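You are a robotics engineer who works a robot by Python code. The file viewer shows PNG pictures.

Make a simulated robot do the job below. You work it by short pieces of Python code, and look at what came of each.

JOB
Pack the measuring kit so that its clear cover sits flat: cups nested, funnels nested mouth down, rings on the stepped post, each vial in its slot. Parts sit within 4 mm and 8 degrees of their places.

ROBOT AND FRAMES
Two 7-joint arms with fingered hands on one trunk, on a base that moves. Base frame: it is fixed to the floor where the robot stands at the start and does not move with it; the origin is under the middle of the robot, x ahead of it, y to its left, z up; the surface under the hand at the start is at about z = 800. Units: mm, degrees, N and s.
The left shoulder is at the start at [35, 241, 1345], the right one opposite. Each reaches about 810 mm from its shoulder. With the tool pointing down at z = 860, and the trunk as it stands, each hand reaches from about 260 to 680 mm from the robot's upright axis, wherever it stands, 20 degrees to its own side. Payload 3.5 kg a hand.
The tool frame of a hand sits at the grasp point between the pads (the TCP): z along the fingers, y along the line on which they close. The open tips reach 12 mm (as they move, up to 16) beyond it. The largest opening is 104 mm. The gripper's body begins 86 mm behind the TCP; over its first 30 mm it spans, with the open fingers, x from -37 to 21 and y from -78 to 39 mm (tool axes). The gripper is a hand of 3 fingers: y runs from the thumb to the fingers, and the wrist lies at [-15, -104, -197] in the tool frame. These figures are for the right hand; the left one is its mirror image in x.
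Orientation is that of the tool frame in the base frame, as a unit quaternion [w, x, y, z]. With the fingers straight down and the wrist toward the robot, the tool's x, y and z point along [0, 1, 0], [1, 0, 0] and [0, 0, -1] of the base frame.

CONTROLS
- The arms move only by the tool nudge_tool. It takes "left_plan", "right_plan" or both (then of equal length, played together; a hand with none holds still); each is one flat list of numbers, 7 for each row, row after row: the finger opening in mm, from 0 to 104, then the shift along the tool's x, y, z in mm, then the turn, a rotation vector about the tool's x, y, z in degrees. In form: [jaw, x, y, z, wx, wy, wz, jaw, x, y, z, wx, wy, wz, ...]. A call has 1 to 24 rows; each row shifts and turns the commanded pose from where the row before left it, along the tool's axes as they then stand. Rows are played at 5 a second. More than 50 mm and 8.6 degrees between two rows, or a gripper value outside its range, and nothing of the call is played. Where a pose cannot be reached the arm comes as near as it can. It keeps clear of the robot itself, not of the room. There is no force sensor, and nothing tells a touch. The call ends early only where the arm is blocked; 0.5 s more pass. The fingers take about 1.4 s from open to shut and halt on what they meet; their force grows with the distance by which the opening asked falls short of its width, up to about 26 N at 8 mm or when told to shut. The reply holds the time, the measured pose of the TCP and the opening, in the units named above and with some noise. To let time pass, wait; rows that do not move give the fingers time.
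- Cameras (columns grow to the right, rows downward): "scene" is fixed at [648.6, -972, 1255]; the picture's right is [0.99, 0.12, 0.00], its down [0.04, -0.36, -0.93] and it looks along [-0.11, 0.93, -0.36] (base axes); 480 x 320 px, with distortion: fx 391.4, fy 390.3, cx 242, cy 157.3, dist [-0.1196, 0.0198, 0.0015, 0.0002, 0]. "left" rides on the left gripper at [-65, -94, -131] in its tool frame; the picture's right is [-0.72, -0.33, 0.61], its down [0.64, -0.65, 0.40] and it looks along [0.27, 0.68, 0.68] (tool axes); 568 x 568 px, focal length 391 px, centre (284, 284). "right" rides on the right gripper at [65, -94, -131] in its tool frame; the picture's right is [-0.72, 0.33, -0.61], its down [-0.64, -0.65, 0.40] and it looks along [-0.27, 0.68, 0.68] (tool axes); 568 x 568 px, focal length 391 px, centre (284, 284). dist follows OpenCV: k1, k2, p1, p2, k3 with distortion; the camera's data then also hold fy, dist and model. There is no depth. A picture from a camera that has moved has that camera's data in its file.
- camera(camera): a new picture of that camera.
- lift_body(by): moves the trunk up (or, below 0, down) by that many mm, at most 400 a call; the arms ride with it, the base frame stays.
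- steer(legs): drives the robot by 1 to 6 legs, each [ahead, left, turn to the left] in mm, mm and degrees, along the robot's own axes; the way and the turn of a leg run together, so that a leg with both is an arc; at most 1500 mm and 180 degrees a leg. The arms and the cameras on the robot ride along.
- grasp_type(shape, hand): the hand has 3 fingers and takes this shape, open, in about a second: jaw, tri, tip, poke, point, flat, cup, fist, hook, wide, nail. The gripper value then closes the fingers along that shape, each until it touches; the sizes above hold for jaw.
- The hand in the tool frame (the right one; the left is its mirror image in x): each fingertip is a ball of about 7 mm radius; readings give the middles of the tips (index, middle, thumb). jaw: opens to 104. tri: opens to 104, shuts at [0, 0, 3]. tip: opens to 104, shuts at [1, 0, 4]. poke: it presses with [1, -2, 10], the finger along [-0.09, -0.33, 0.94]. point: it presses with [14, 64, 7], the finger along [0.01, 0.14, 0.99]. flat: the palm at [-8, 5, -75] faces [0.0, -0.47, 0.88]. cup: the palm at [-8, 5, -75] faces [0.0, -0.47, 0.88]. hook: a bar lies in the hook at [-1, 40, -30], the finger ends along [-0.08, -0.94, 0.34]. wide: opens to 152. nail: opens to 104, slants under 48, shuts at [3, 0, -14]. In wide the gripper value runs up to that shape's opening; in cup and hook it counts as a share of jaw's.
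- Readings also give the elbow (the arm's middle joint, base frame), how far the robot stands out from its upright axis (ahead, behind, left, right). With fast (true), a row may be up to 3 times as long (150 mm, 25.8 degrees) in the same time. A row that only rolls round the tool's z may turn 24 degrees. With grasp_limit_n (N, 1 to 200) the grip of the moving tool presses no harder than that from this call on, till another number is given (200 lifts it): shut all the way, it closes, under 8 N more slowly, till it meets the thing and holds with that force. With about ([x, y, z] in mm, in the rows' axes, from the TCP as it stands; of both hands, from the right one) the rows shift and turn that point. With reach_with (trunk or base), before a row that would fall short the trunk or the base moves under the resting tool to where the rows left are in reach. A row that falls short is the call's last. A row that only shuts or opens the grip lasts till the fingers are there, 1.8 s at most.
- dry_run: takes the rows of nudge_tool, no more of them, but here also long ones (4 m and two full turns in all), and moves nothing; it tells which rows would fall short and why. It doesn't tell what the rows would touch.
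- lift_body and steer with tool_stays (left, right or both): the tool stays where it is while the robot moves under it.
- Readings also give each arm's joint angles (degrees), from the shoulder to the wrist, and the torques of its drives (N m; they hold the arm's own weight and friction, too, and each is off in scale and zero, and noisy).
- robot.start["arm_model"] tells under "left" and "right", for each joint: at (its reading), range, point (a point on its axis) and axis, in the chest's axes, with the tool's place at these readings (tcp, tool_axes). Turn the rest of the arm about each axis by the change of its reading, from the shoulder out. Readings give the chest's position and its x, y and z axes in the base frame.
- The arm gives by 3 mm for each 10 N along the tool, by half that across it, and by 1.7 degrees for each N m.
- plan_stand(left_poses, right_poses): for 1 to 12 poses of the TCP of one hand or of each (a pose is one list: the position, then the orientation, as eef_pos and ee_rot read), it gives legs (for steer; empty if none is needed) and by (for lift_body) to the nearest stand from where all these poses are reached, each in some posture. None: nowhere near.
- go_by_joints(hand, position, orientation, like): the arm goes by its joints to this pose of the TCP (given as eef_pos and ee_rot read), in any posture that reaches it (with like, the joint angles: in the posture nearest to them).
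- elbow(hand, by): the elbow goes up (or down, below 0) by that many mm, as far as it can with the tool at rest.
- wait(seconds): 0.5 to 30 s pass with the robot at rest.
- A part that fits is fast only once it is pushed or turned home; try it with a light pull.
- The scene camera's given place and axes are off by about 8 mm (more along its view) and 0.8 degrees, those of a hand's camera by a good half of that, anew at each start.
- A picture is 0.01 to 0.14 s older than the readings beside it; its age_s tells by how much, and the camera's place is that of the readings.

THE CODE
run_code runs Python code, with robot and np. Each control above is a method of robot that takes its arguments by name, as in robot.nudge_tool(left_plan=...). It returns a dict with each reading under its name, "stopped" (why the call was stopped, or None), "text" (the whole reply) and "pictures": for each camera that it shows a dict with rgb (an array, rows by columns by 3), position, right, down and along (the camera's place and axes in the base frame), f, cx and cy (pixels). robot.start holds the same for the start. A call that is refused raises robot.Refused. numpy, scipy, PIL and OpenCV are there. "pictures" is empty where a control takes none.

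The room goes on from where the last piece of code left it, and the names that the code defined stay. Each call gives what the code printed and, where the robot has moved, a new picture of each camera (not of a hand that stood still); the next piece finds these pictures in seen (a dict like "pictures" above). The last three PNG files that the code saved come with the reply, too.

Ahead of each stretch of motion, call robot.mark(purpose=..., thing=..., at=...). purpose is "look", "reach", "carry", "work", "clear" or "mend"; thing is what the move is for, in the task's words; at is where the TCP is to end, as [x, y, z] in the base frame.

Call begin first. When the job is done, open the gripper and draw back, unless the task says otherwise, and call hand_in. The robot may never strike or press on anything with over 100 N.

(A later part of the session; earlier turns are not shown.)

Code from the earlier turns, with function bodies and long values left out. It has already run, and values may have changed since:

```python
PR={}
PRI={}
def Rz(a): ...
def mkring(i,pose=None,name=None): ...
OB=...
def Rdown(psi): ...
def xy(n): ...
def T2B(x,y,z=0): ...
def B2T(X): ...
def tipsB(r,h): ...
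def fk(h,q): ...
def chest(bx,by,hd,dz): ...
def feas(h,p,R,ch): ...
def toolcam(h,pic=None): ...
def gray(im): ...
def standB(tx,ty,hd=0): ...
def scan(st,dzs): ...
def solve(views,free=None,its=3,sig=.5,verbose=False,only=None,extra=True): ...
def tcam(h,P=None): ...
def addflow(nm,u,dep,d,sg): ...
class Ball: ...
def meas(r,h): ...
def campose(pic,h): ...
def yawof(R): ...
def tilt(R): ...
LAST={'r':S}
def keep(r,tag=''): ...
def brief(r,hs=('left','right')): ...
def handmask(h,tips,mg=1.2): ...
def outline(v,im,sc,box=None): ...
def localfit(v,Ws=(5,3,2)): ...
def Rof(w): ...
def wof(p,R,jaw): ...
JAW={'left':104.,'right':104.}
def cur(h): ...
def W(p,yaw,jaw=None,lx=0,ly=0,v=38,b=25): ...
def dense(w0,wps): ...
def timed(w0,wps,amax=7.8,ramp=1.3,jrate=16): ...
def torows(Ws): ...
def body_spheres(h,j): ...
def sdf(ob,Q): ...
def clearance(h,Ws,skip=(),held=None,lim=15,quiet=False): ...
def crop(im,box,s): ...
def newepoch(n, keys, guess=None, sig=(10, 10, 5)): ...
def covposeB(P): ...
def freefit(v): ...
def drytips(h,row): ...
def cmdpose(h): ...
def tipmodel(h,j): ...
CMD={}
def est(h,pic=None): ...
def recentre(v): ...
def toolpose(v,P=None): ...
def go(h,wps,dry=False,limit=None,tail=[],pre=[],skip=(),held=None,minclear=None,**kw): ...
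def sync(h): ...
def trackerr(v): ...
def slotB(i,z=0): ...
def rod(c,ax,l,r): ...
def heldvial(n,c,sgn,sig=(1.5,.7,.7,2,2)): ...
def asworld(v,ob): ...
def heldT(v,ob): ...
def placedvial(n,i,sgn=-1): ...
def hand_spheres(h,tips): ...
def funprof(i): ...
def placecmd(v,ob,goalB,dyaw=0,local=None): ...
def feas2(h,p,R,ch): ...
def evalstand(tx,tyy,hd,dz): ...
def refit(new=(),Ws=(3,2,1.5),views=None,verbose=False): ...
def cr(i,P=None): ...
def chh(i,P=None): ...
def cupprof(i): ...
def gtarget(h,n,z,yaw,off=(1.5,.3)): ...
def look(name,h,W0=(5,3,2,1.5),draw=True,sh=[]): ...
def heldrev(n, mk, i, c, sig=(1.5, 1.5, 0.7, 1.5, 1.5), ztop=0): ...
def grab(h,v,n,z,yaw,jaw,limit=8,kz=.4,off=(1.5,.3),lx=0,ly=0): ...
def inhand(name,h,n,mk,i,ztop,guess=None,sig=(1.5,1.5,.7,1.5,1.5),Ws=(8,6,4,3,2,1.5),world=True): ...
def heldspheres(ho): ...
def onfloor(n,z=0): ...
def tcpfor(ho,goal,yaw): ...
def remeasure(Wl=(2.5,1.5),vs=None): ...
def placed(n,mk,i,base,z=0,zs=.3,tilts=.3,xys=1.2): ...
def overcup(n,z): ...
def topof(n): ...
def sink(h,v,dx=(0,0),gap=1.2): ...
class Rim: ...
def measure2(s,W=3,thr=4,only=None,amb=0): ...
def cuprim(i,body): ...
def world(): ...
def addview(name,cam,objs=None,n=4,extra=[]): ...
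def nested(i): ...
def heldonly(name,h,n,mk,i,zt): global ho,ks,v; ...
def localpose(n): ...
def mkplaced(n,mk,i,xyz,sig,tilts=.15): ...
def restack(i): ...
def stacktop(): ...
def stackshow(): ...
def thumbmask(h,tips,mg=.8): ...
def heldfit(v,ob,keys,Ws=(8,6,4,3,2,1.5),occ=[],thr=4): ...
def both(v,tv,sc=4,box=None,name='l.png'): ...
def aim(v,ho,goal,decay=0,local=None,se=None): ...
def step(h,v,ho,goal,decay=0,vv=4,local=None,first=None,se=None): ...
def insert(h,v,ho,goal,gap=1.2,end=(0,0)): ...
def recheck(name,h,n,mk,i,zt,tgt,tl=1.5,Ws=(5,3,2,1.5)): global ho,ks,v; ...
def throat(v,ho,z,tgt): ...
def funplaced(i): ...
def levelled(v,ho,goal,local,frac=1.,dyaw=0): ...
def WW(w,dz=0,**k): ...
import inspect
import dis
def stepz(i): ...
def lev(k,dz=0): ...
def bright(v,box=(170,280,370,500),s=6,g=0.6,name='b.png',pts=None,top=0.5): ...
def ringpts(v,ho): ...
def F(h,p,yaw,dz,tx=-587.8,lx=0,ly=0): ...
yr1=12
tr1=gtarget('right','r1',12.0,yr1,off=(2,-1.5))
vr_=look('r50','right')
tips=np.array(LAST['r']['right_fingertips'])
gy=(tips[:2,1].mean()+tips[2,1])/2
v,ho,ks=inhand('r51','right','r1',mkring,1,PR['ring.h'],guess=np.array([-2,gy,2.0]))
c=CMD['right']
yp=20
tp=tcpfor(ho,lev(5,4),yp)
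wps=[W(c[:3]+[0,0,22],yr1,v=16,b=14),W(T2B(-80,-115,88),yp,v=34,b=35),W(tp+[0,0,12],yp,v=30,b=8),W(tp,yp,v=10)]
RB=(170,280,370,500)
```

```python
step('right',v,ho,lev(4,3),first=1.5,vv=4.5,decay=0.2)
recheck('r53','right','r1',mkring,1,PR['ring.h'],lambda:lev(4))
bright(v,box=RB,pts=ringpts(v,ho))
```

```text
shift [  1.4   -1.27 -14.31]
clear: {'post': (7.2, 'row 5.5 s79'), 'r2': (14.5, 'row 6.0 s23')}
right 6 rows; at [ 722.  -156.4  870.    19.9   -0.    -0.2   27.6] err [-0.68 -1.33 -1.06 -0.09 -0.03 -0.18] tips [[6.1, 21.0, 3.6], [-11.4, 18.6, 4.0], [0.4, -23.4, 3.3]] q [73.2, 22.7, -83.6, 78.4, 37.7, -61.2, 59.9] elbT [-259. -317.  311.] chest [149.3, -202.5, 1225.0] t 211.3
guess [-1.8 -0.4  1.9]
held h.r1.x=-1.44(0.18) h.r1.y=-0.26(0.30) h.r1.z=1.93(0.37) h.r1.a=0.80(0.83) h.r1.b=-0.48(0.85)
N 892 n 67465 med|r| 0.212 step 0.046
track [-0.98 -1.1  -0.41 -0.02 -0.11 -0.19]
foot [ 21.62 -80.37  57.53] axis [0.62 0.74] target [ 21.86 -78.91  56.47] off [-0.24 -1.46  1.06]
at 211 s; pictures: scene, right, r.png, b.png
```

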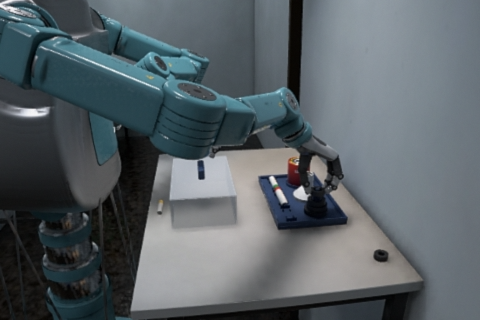

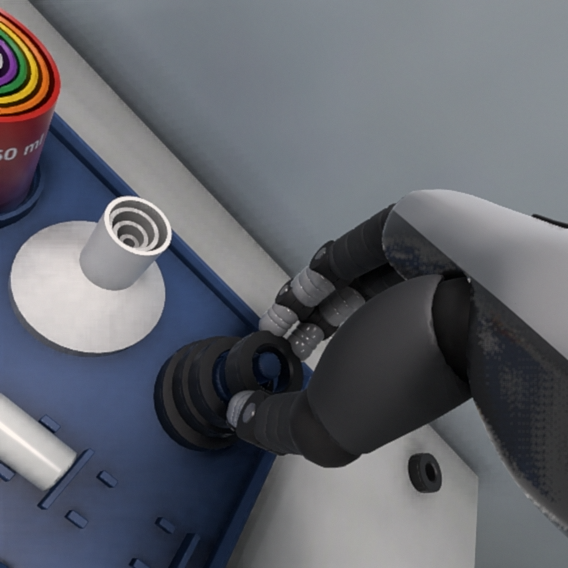

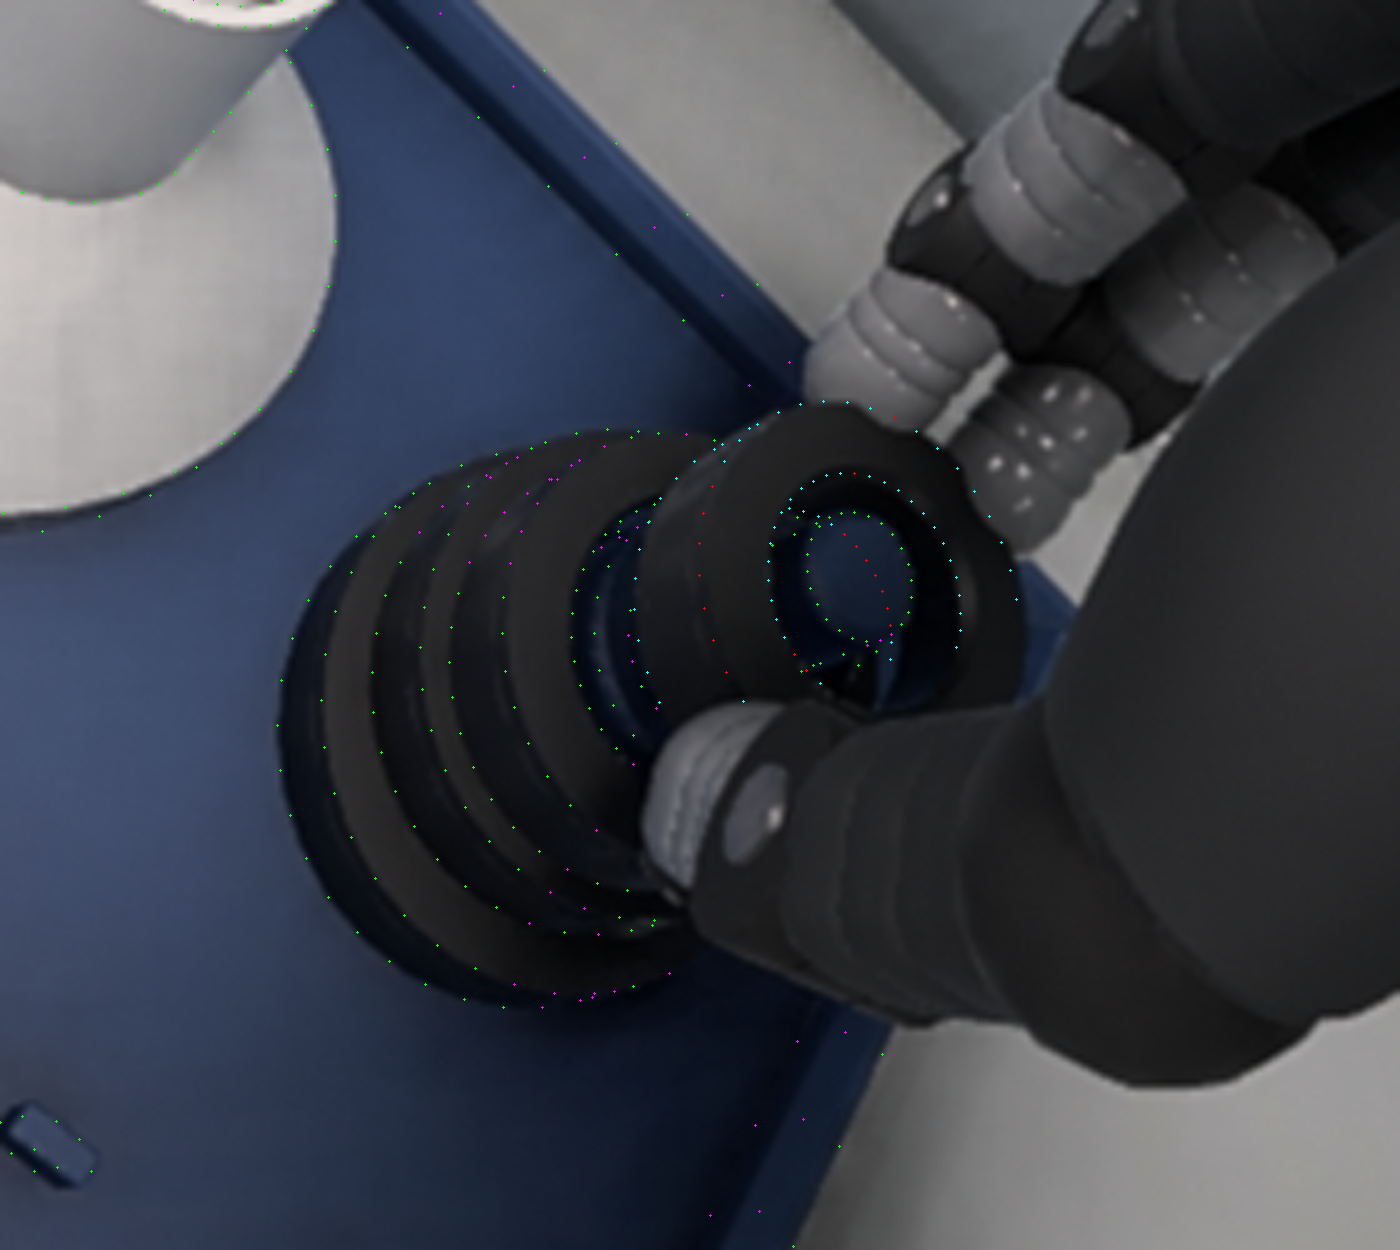

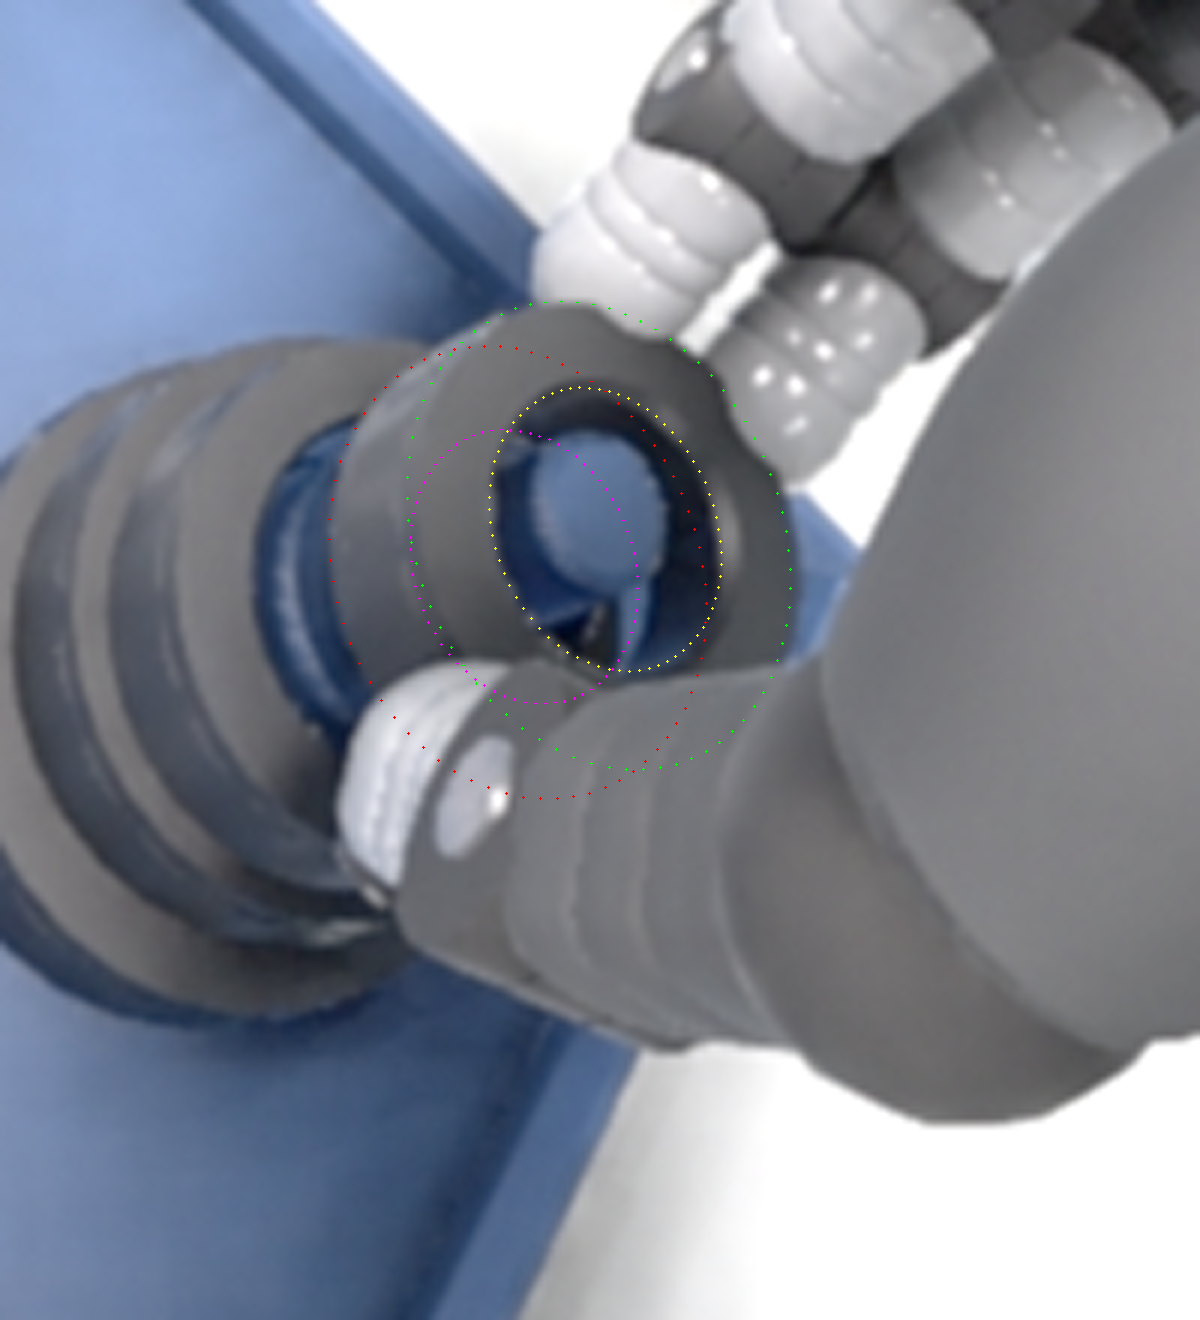

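```python
c=CMD['right']
p1=c[:3]+Rz(14)@np.array([0.3,1.6,0])
go('right',[W(p1,yp,v=1.0,b=0.3),W(p1+[0,0,-11.3],yp,v=4)],held=heldspheres(ho))
recheck('r54','right','r1',mkring,1,PR['ring.h'],lambda:lev(3))
bright(v,box=RB,pts=ringpts(v,ho))
```

```text
clear: {'post': (-0.3, 'row 3.0 s125'), 'r3': (14.9, 'row 6.0 s150'), 'r2': (2.1, 'row 6.0 s149')}
right 6 rows; at [ 721.2 -153.8  859.7   20.    -0.    -0.2   27.6] err [-1.38 -0.37 -0.09 -0.01 -0.04 -0.19] tips [[6.3, 19.8, 3.6], [-11.4, 18.6, 4.0], [0.4, -23.4, 3.3]] q [72.2, 21.9, -83.8, 76.9, 36.7, -60.1, 60.0] elbT [-260. -313.  305.] chest [149.3, -202.5, 1225.0] t 212.8
guess [-1.4 -0.3  1.9]
held h.r1.x=-1.43(0.19) h.r1.y=-0.04(0.34) h.r1.z=1.90(0.38) h.r1.a=0.08(0.91) h.r1.b=-1.16(0.87)
N 898 n 68100 med|r| 0.212 step 0.046
track [-0.95 -0.66  0.28 -0.04 -0.12 -0.19]
foot [ 22.43 -78.43  46.94] axis [-0.18  1.34] target [ 21.86 -78.91  44.63] off [0.56 0.48 2.31]
at 213 s; pictures: scene, right, r.png, b.png
```

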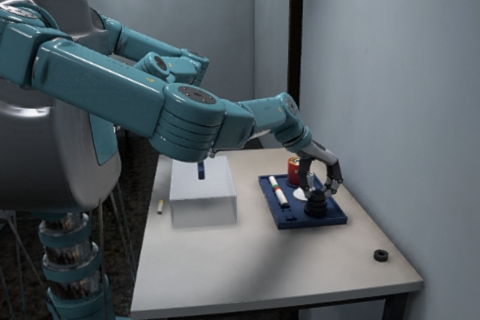

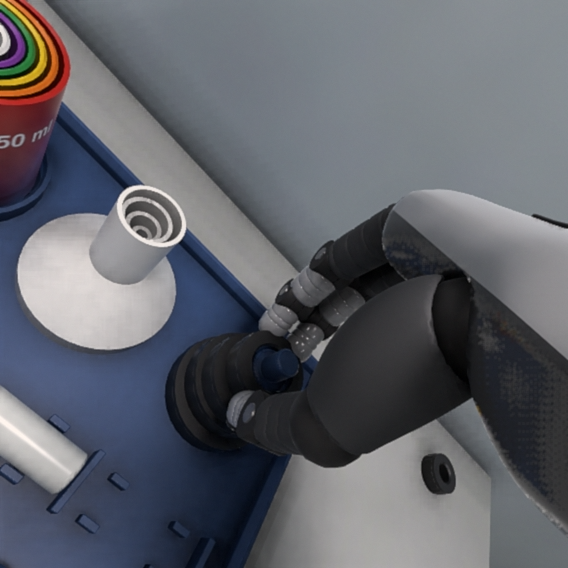

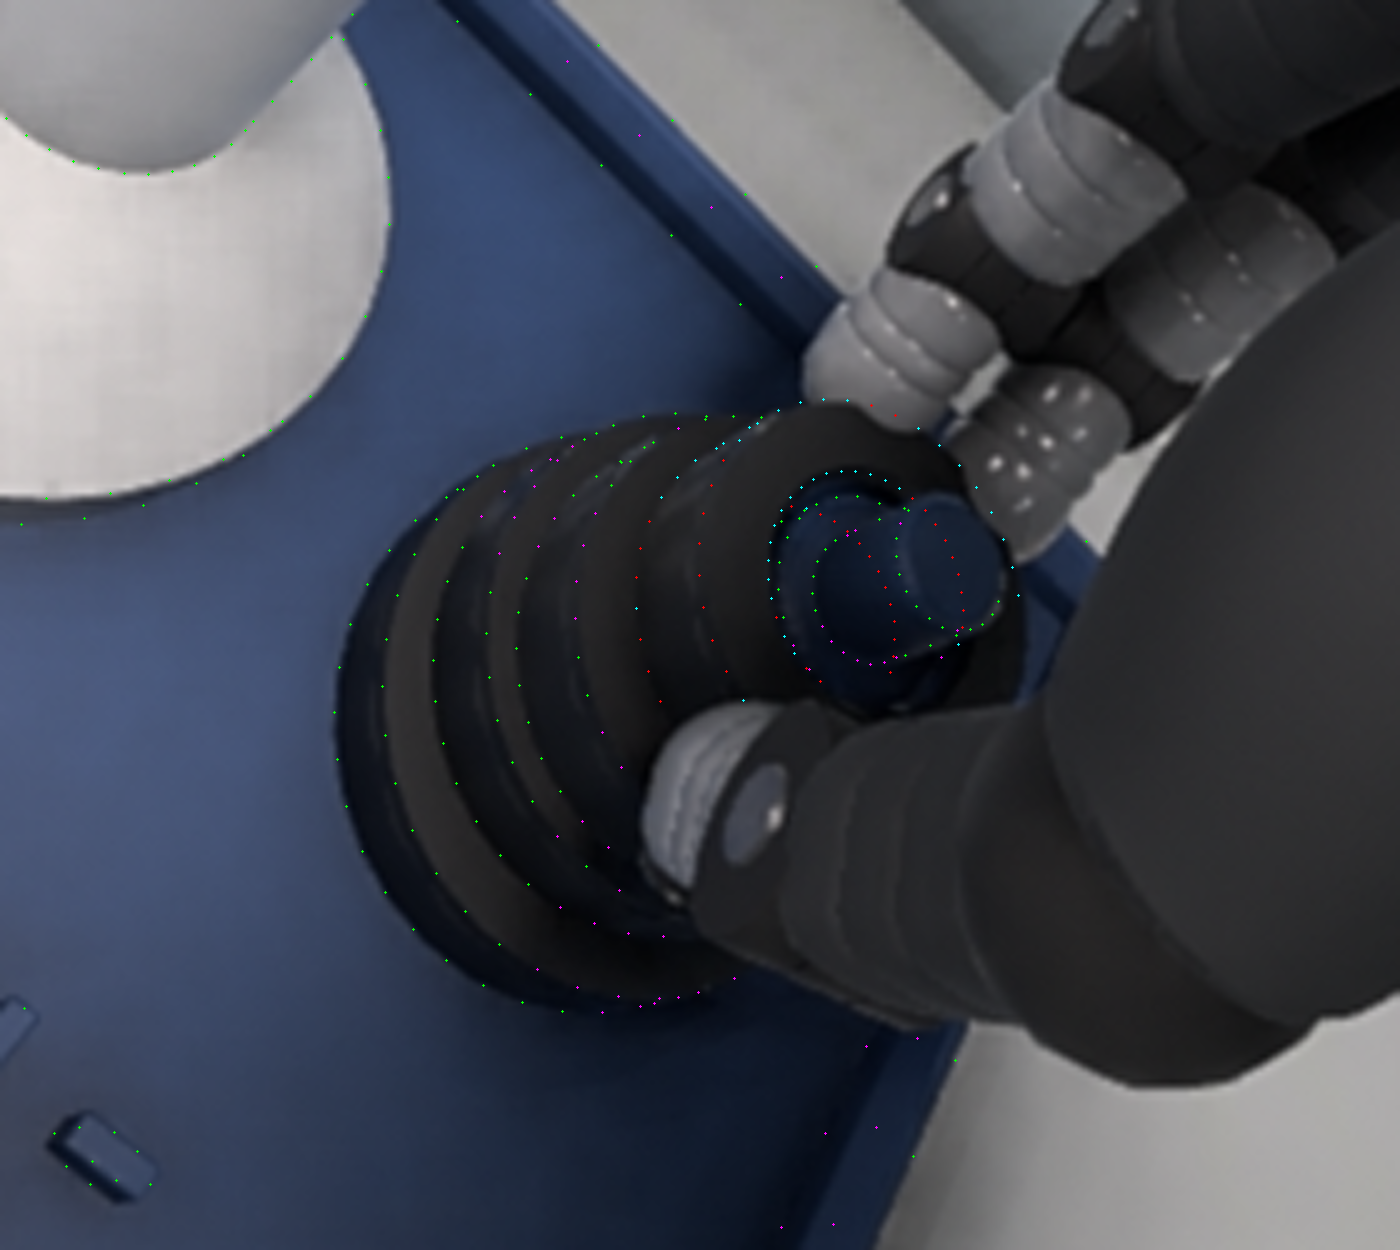

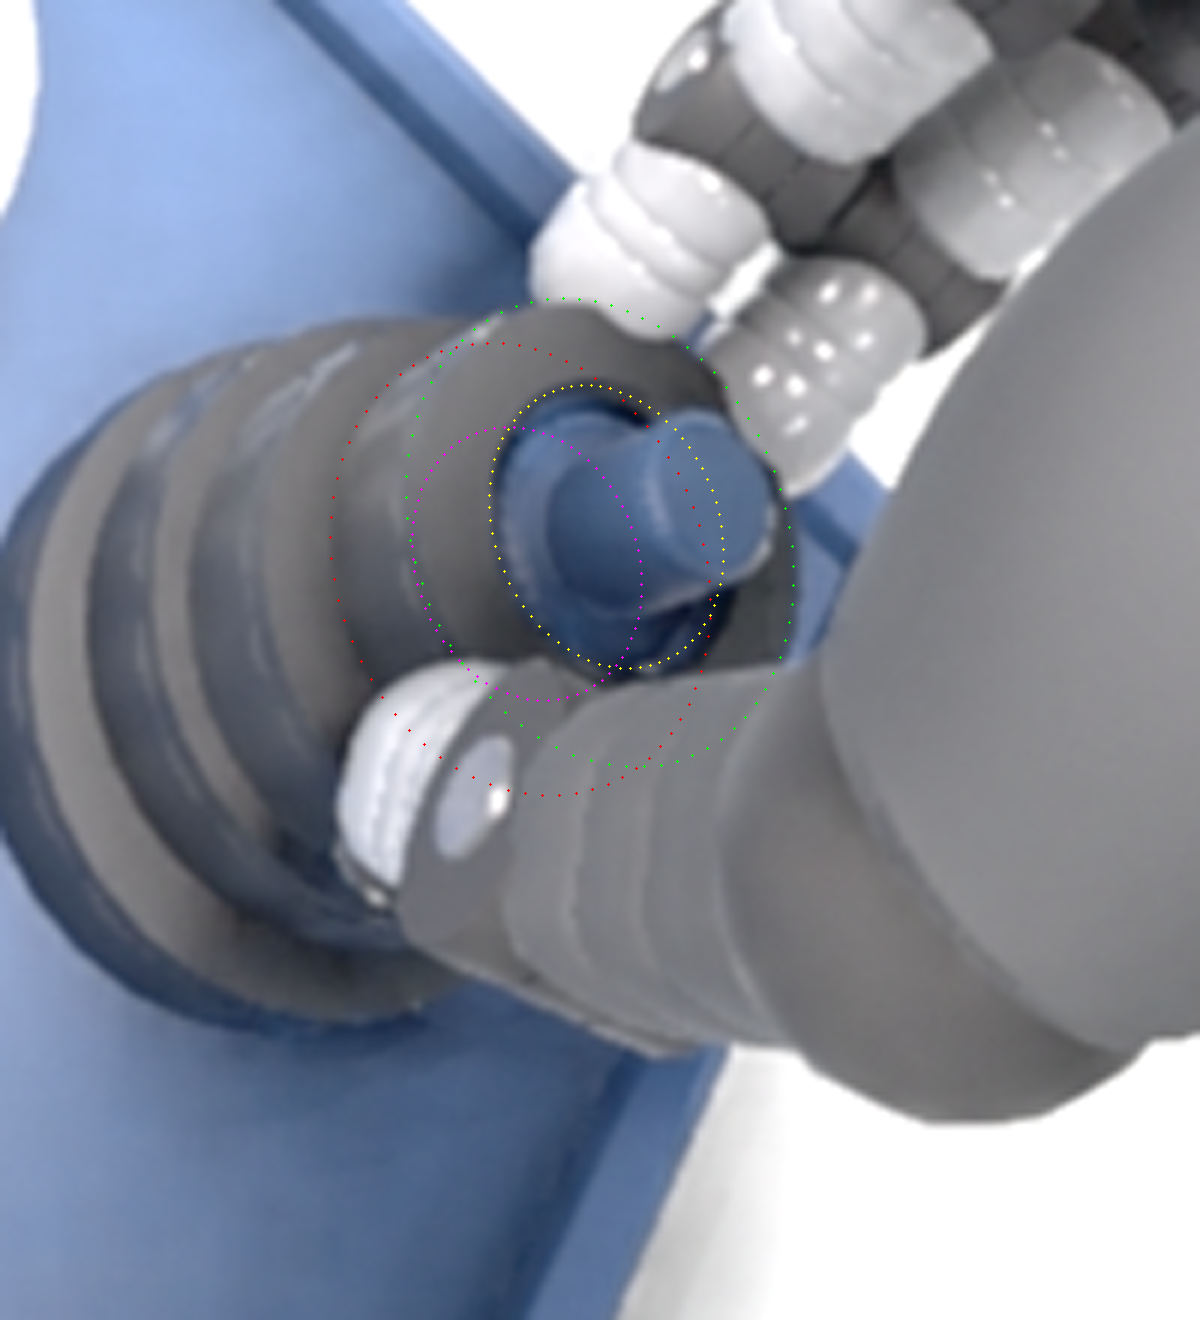

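```python
c=CMD['right']
robot.mark(purpose="clear",thing="ring",at=[float(c[0]),float(c[1]),float(c[2])+40])
go('right',[],tail=[46])
ob=mkplaced('r1',mkring,1,(PR['post.x'],PR['post.y'],3*PR['post.dh']),(1.5,1),tilts=.5)
v=look('r55','right',draw=False)
print({k:round(float(PR[k]),2) for k in PR if k.startswith(ob.tag)})
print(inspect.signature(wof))
from scipy.spatial.transform import Rotation as Rot
def leanR(yaw,a):
    return Rot.from_rotvec(-np.radians(a)*(Rz(14)@np.array([0,1,0.]))).as_matrix()@Rdown(yaw)
def r0pose(yaw,a,z=12.0,jaw=40):
    R=leanR(yaw,a); p=np.r_[xy('r0'),PR['table.z']+z]; d=R@np.array([-2,-1,4.]); p[:2]-=d[:2]
    return p,R
for yawr,a in ((-50,5),(-55,5),(-55,7),(-60,7)):
    p,R=r0pose(yawr+14,a)
    S=np.array(body_spheres('right',40)); X=p+S[:,:3]@R.T; XT=np.array([B2T(x) for x in X])
    S2=np.array(body_spheres('right',26)); X2=p+S2[:,:3]@R.T
    print(yawr,a,'maxx',(XT[:,0]+S[:,3]).max().round(1),'tips z',(X2[[23,47,79],2]-PR['table.z']).round(1),feas2('right',p,R,chest(*standB(-587.8,12.8,0.2),-120)),feas2('right',p+Rz(14)@[8,0,0],R,chest(*standB(-587.8,12.8,0.2),-120)))
```

```text
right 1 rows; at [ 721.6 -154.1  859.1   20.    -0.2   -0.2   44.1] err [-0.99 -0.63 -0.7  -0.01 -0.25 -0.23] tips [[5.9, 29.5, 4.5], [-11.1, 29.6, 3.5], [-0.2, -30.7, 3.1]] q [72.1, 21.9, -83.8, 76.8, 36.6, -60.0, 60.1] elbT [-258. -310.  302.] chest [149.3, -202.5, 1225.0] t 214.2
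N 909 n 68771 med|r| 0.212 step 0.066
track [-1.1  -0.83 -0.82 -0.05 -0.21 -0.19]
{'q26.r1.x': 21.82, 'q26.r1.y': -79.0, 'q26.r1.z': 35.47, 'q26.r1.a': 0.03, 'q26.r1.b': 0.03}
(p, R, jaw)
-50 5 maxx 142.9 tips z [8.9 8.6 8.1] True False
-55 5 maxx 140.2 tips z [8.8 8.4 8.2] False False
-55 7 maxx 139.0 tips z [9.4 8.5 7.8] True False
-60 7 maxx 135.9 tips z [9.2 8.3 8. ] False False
at 214 s; pictures: scene, right
```

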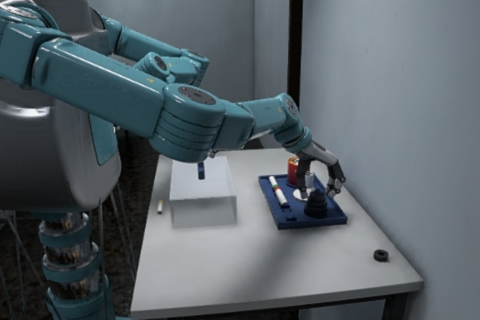

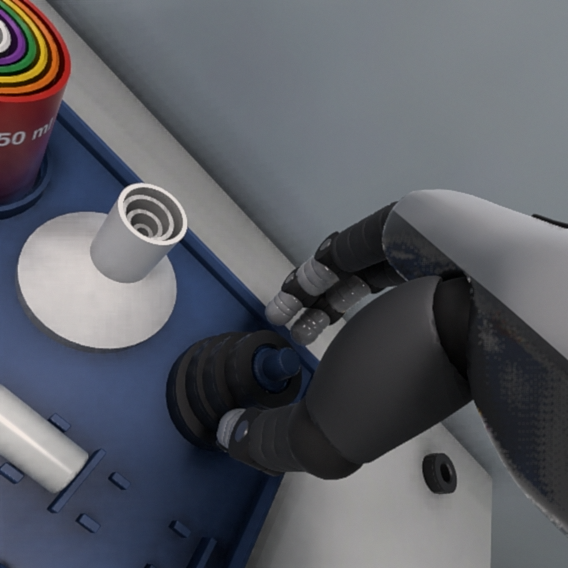

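```python
c=CMD['right']
def r0path(yawr,a,hz=24,jaw=40):
    p,R=r0pose(yawr+14,a); w=wof(p,R,jaw)
    wm=wof(T2B(55,-175,82),leanR(yawr*0.55+14,a*.6),jaw+2)
    return [W(c[:3]+[0,0,30],c[3],46,v=22,b=10),WW(wm,0,v=30,b=35),WW(w,hz+12,v=26,b=10),WW(w,hz,v=14)],w
for yawr,a in ((-50,6),(-55,5),(-55,7),(-58,8),(-60,7),(-60,10)):
    wps,w=r0path(yawr,a)
    w2=w.copy(); w2[:3]+=Rz(14)@[6,0,0]
    print('--',yawr,a)
    go('right',wps+[WW(w,0,v=10),WW(w2,0,v=10)],dry=True,skip=('r0','r1','r2','r3','post'))
```

```text
-- -50 6
clear: {'wall': (0.7, 'row 14.0 s7'), 'table': (-0.8, 'row 14.0 s79')}
DRY 14 every row is in reach
-- -55 5
clear: {'wall': (3.0, 'row 15.0 s7'), 'table': (-0.3, 'row 15.0 s79')}
DRY 15 right hand would fall short: row 15 (row 15: the arm is stretched; short by 4.0 mm and 0.0 degrees; the last pose is in reach with the trunk moved by -100.0 mm; with reach_with the robot looks for a place from which the rows are in reach)
-- -55 7
clear: {'wall': (4.2, 'row 15.0 s7'), 'table': (-0.9, 'row 15.0 s79')}
DRY 15 every row is in reach
-- -58 8
clear: {'wall': (6.7, 'row 15.0 s7'), 'table': (-1.0, 'row 15.0 s79')}
DRY 15 every row is in reach
-- -60 7
clear: {'wall': (7.3, 'row 15.0 s7'), 'table': (-0.6, 'row 15.0 s79')}
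DRY 15 right hand would fall short: row 15 (row 15: the arm is stretched; short by 5.0 mm and 0.0 degrees; the last pose is in reach with the trunk moved by -100.0 mm; with reach_with the robot looks for a place from which the rows are in reach)
-- -60 10
clear: {'wall': (9.2, 'row 15.0 s7'), 'table': (-1.4, 'row 15.0 s79')}
DRY 15 every row is in reach
at 214 s; pictures: scene
```

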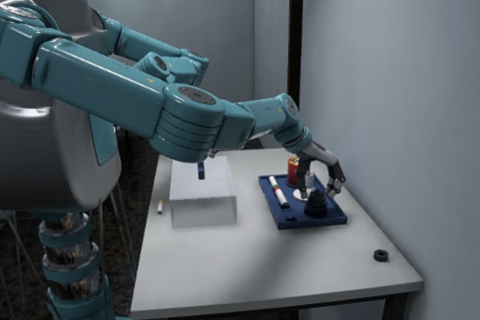

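```python
yawr0,a0=-56,7.5
wps,w=r0path(yawr0,a0)
robot.mark(purpose="reach",thing="ring",at=[float(a) for a in w[:3]])
go('right',wps,skip=('r1','r2','r3'))
vr_=look('r56','right')
print(xy('r0'),PR['r0.r'],PR['r0.ri'])
```

```text
clear: {'post': (12.4, 'row 0.0 s79'), 'wall': (11.1, 'row 11.0 s7')}
right 12 rows; at [ 840.1 -315.6  837.1  -41.9   -4.1    6.2   44.1] err [-2.02 -0.12  0.29  0.11  0.1   0.03] tips [[5.9, 29.5, 4.5], [-11.1, 29.6, 3.5], [-0.2, -30.7, 3.1]] q [71.0, 13.8, -75.2, 38.9, 25.0, -68.4, 96.3] elbT [-251. -272.  300.] chest [149.5, -202.5, 1224.1] t 217.0
N 915 n 68843 med|r| 0.212 step 0.066
track [-1.65  0.06  0.11  0.12  0.1   0.05]
[ 840.47359752 -316.1752037 ] 13.86053595186679 6.433240390996532
at 217 s; pictures: scene, right, r.png
```

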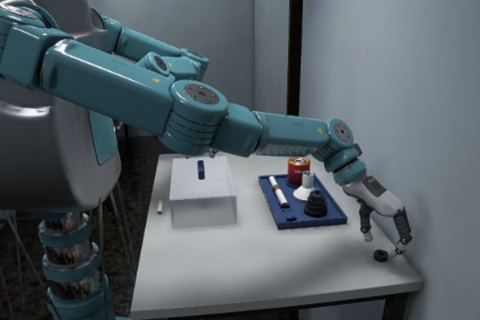

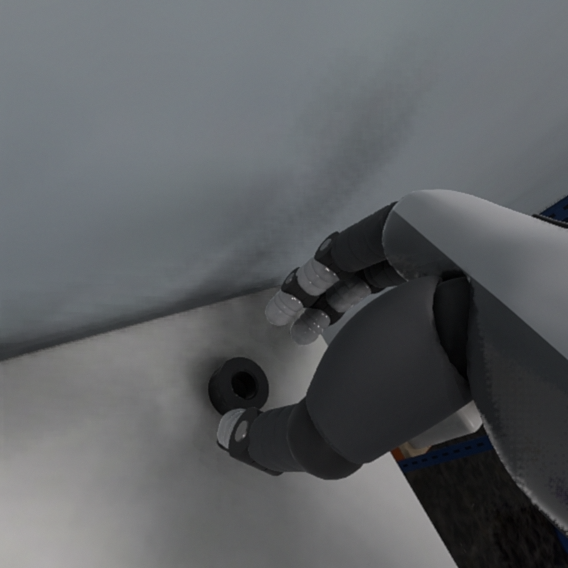

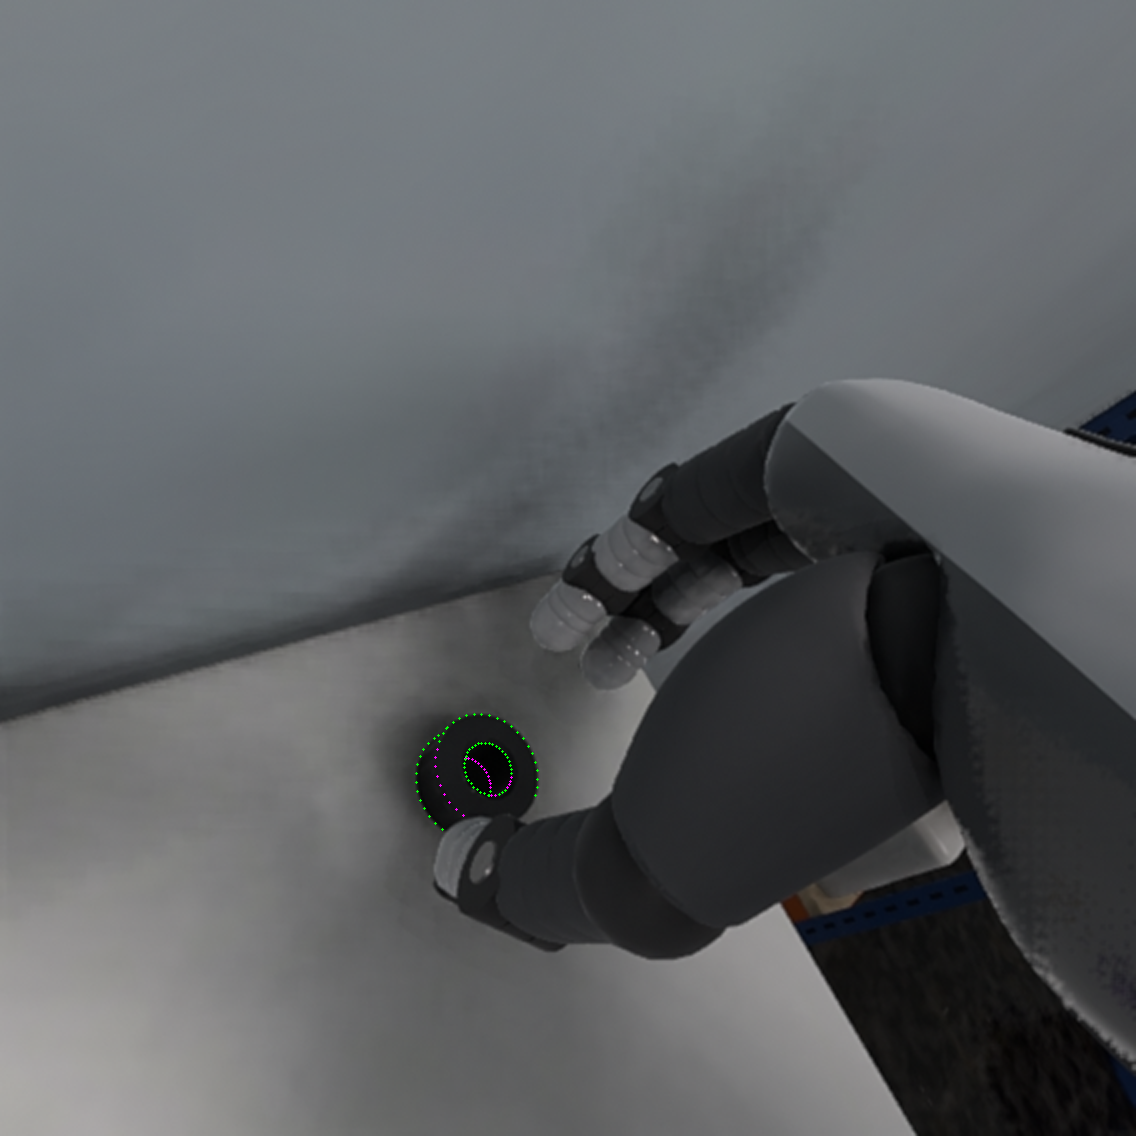

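```python
e=trackerr(vr_)
p,R=r0pose(yawr0+14,a0,z=12.0); p=p-np.r_[0.6*np.array(e[:2]),0]
w=wof(p,R,40); print(w,JAW)
go('right',[WW(w,9,v=16,b=5),WW(w,0,v=7)],skip=('r0',),tail=[0],limit=8)
OB.pop('r0',None)
tips=np.array(LAST['r']['right_fingertips']); gy=(tips[:2,1].mean()+tips[2,1])/2
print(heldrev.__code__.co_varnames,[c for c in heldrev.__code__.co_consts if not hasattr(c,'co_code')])
for cc in heldrev.__code__.co_consts:
    if hasattr(cc,'co_code'): dis.dis(cc)
```

```text
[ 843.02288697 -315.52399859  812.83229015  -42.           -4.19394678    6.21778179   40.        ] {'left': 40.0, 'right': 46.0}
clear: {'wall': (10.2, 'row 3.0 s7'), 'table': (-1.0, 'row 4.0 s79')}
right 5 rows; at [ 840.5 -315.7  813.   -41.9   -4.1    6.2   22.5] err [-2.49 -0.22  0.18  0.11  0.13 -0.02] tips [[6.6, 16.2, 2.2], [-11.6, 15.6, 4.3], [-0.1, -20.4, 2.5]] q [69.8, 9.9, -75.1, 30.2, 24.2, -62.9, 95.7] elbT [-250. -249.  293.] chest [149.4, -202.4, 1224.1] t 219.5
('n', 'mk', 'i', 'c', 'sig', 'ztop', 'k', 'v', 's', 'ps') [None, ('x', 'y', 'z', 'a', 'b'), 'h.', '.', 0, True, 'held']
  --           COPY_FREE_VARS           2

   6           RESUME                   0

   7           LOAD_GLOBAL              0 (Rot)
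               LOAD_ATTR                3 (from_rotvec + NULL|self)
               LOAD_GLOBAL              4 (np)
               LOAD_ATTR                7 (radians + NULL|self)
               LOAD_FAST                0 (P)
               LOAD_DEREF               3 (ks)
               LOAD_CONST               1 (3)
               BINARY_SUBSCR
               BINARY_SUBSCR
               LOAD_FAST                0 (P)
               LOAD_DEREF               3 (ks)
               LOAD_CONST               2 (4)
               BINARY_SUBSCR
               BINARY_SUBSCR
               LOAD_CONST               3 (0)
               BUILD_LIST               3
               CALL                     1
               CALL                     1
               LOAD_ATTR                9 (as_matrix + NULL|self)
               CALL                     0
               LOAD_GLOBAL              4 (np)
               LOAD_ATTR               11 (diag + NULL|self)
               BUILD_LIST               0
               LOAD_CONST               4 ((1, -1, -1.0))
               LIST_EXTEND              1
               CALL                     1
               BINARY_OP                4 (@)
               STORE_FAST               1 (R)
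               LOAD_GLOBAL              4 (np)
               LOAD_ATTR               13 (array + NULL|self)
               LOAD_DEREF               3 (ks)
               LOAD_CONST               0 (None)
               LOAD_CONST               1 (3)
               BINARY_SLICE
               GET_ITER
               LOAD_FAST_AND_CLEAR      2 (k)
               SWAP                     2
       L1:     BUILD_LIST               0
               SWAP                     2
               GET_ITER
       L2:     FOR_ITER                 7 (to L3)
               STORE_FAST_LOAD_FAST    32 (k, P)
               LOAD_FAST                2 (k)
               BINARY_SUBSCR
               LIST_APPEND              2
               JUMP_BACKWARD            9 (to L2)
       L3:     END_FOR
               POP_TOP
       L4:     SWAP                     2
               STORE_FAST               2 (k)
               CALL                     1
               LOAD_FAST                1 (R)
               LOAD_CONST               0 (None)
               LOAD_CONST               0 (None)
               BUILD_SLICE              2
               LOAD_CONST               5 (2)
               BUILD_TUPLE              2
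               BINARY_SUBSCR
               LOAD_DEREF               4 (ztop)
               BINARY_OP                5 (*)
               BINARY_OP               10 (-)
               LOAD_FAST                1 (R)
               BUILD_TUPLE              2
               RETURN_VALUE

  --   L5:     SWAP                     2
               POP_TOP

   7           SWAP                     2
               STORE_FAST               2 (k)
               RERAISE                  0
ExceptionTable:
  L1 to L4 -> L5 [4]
at 220 s; pictures: scene, right
```

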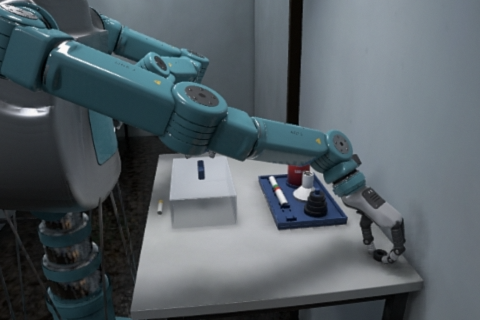

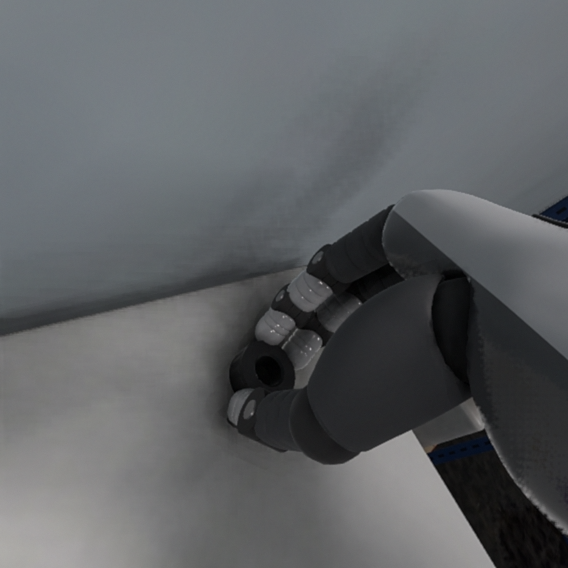

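```python
heldrev0=heldrev
TILT0={}
def heldrev(n,mk,i,c,sig=(1.5,1.5,.7,1.5,1.5),ztop=0):
    ho_,ks_=heldrev0(n,mk,i,c,sig,ztop)
    if n in TILT0:
        for k,val,s in zip(ks_[3:],TILT0[n],sig[3:]): PR[k]=val; PRI[k]=(val,s)
    return ho_,ks_
Rc=Rof(CMD['right']); upt=Rc.T@np.array([0,0,1.])
rv=np.degrees(np.cross([0,0,-1.],upt)); print(upt,rv)
TILT0['r0']=(rv[0],rv[1])
v,ho,ks=inhand('r57','right','r0',mkring,0,PR['ring.h'],guess=np.array([-1.3,gy+0.5,1.9]))
print(heldT(v,ho))
bright(v,box=(200,300,340,450),s=9,pts=ringpts(v,ho),top=.35)
```

```text
[ 0.10821112  0.07298932 -0.99144486] [ 4.18198001 -6.20004033  0.        ]
guess [-1.3 -1.8  1.9]
held h.r0.x=-0.62(0.25) h.r0.y=-2.11(0.39) h.r0.z=2.03(0.56) h.r0.a=2.67(0.97) h.r0.b=-7.57(0.96)
N 915 n 68843 med|r| 0.211 step 0.046
track [-2.49 -0.22  0.18  0.11  0.13 -0.02]
(array([  97.02084042, -261.34823669,   -0.45367807]), array([0.00612298, 0.03340276, 0.99942322]))
at 220 s; pictures: r.png, b.png
```

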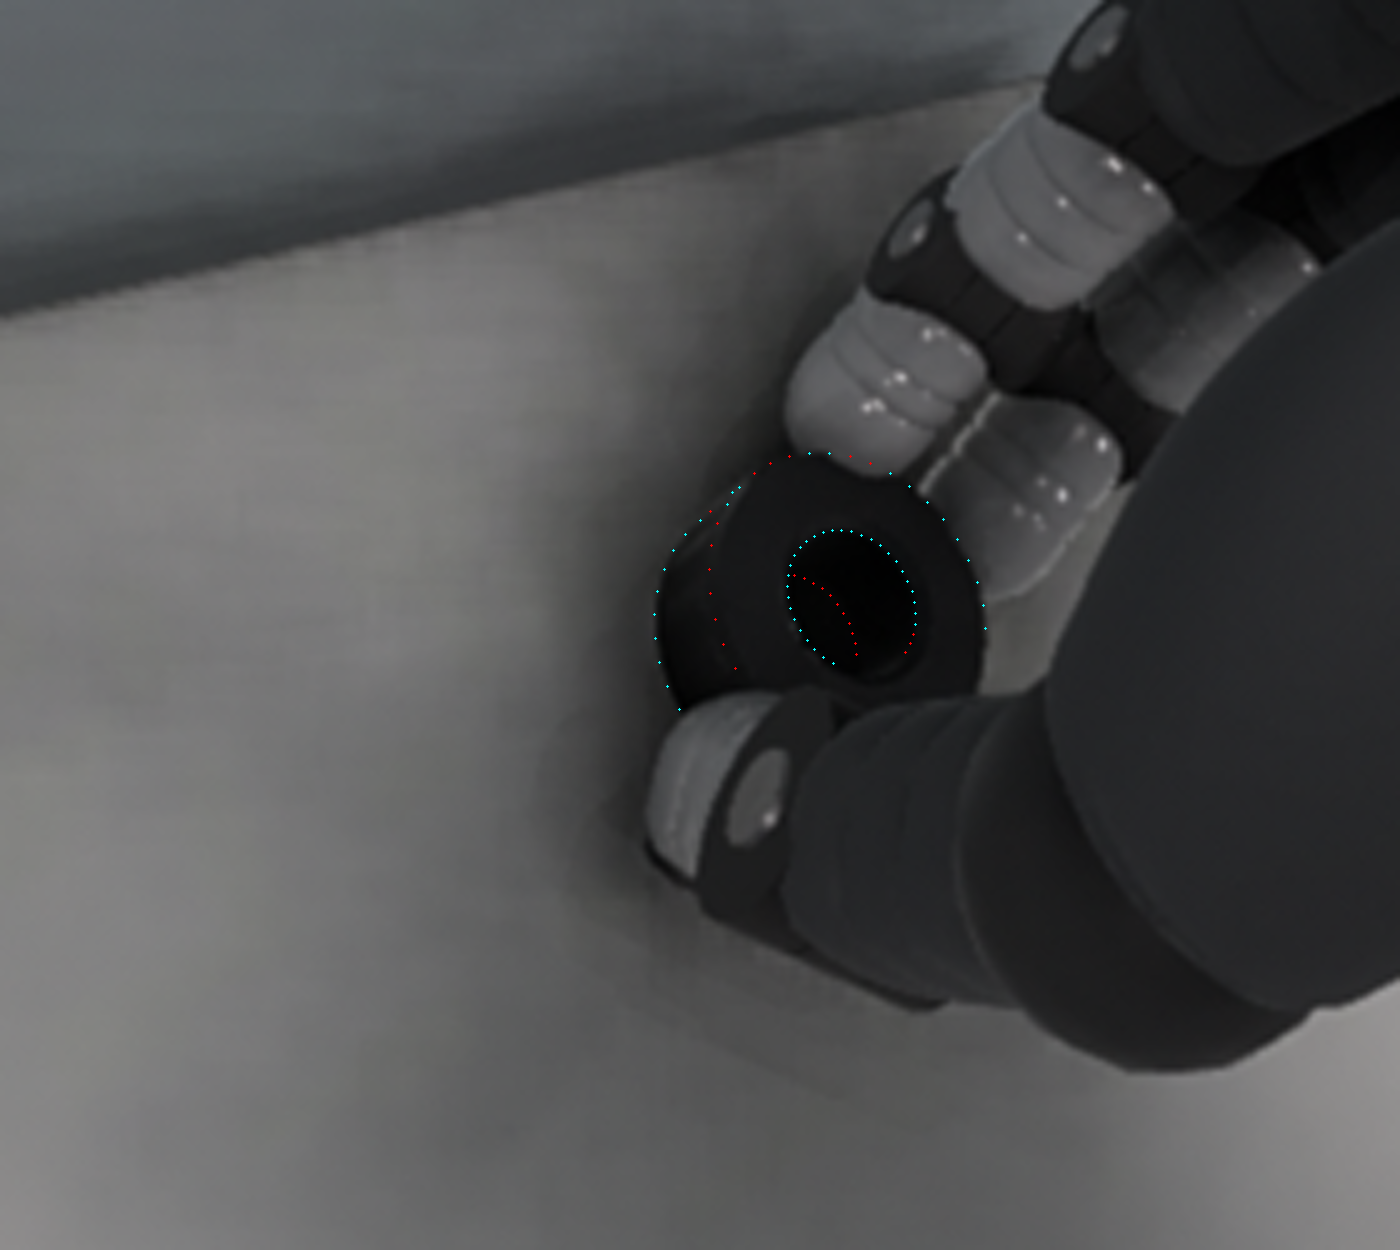

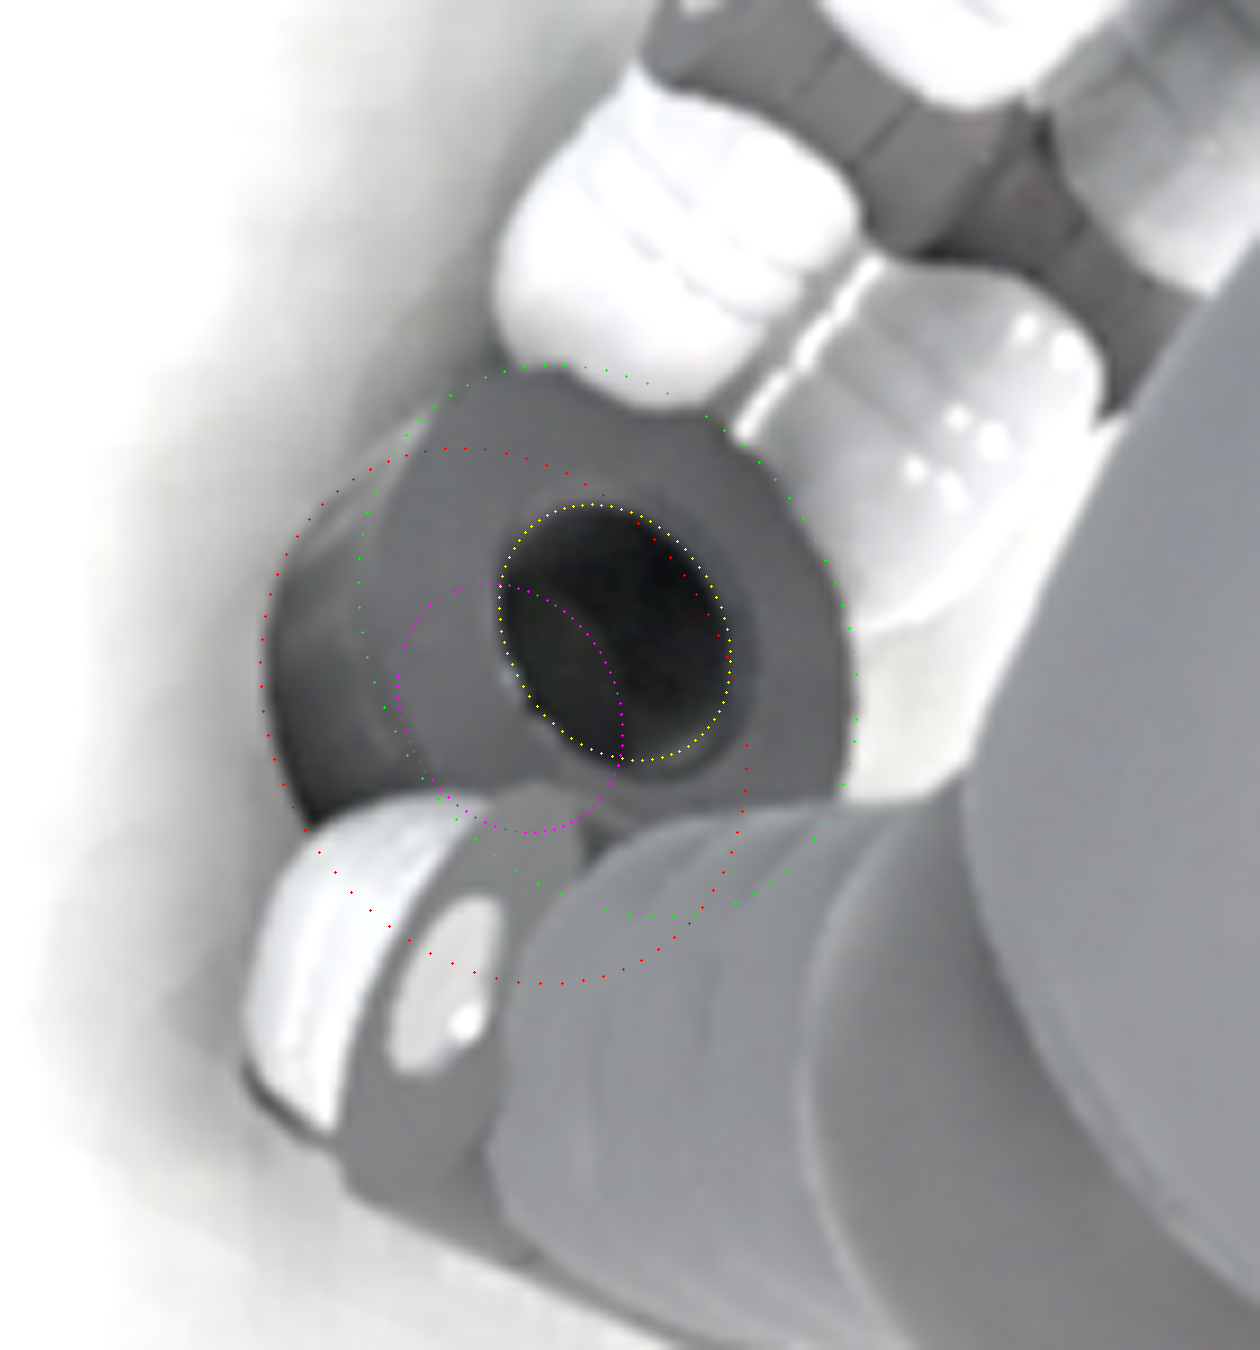

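```python
c=CMD['right']; yp=12
for k,val in zip(ks[3:],(3.6,-6.7)): PR[k]=val
TILT0['r0']=(3.6,-6.7)
def wfor(ho,goal,yaw,lx,ly):
    w=np.array([0,0,0,yaw,lx,ly,0.]); o,Ro=ho.pose(PR); w[:3]=goal-Rof(w)@o; return w
w=wfor(ho,lev(5,8),yp,c[4],c[5]); print(w,Rof(w)@ho.pose(PR)[1][:,2])
wps=[W(c[:3]+Rz(14)@[-3,0,20],c[3],lx=c[4],ly=c[5],v=14,b=12),W(T2B(55,-175,84),-16,lx=c[4],ly=c[5],v=28,b=35),WW(w,10,v=26,b=8),WW(w,0,v=9)]
robot.mark(purpose="carry",thing="ring",at=[float(w[0]),float(w[1]),float(w[2])-19])
go('right',wps,held=heldspheres(ho))
recheck('r58','right','r0',mkring,0,PR['ring.h'],lambda:lev(5))
bright(v,box=(180,300,340,450),s=8,pts=ringpts(v,ho),top=.4)
```

```text
[ 723.44124157 -155.42924211  889.80006131   12.           -4.19394678    6.21778179    0.        ] [-0.01185059  0.00606958  0.99991136]
clear: {'post': (8.0, 'row 12.0 s138'), 'wall': (13.5, 'row 0.0 s7'), 'table': (-0.8, 'row 0.0 s106')}
right 12 rows; at [ 721.8 -155.   889.5   11.9   -3.8    6.1   19.6] err [-1.61  0.4  -0.25 -0.14  0.36 -0.13] tips [[5.9, 16.1, 4.4], [-11.6, 15.6, 4.3], [0.4, -20.4, 2.6]] q [72.3, 25.5, -82.1, 84.5, 32.1, -62.9, 73.1] elbT [-262. -332.  308.] chest [149.5, -202.5, 1223.9] t 222.3
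guess [-0.6 -2.1  2. ]
held h.r0.x=-0.53(0.21) h.r0.y=-1.72(0.29) h.r0.z=1.97(0.38) h.r0.a=2.36(0.96) h.r0.b=-7.99(1.08)
N 921 n 69253 med|r| 0.211 step 0.046
track [-1.34  0.24 -0.16 -0.11  0.29 -0.16]
foot [ 21.15 -78.57  76.29] axis [-1.47  1.99] target [ 21.86 -78.91  68.32] off [-0.71  0.34  7.96]
at 222 s; pictures: scene, right, r.png, b.png
```

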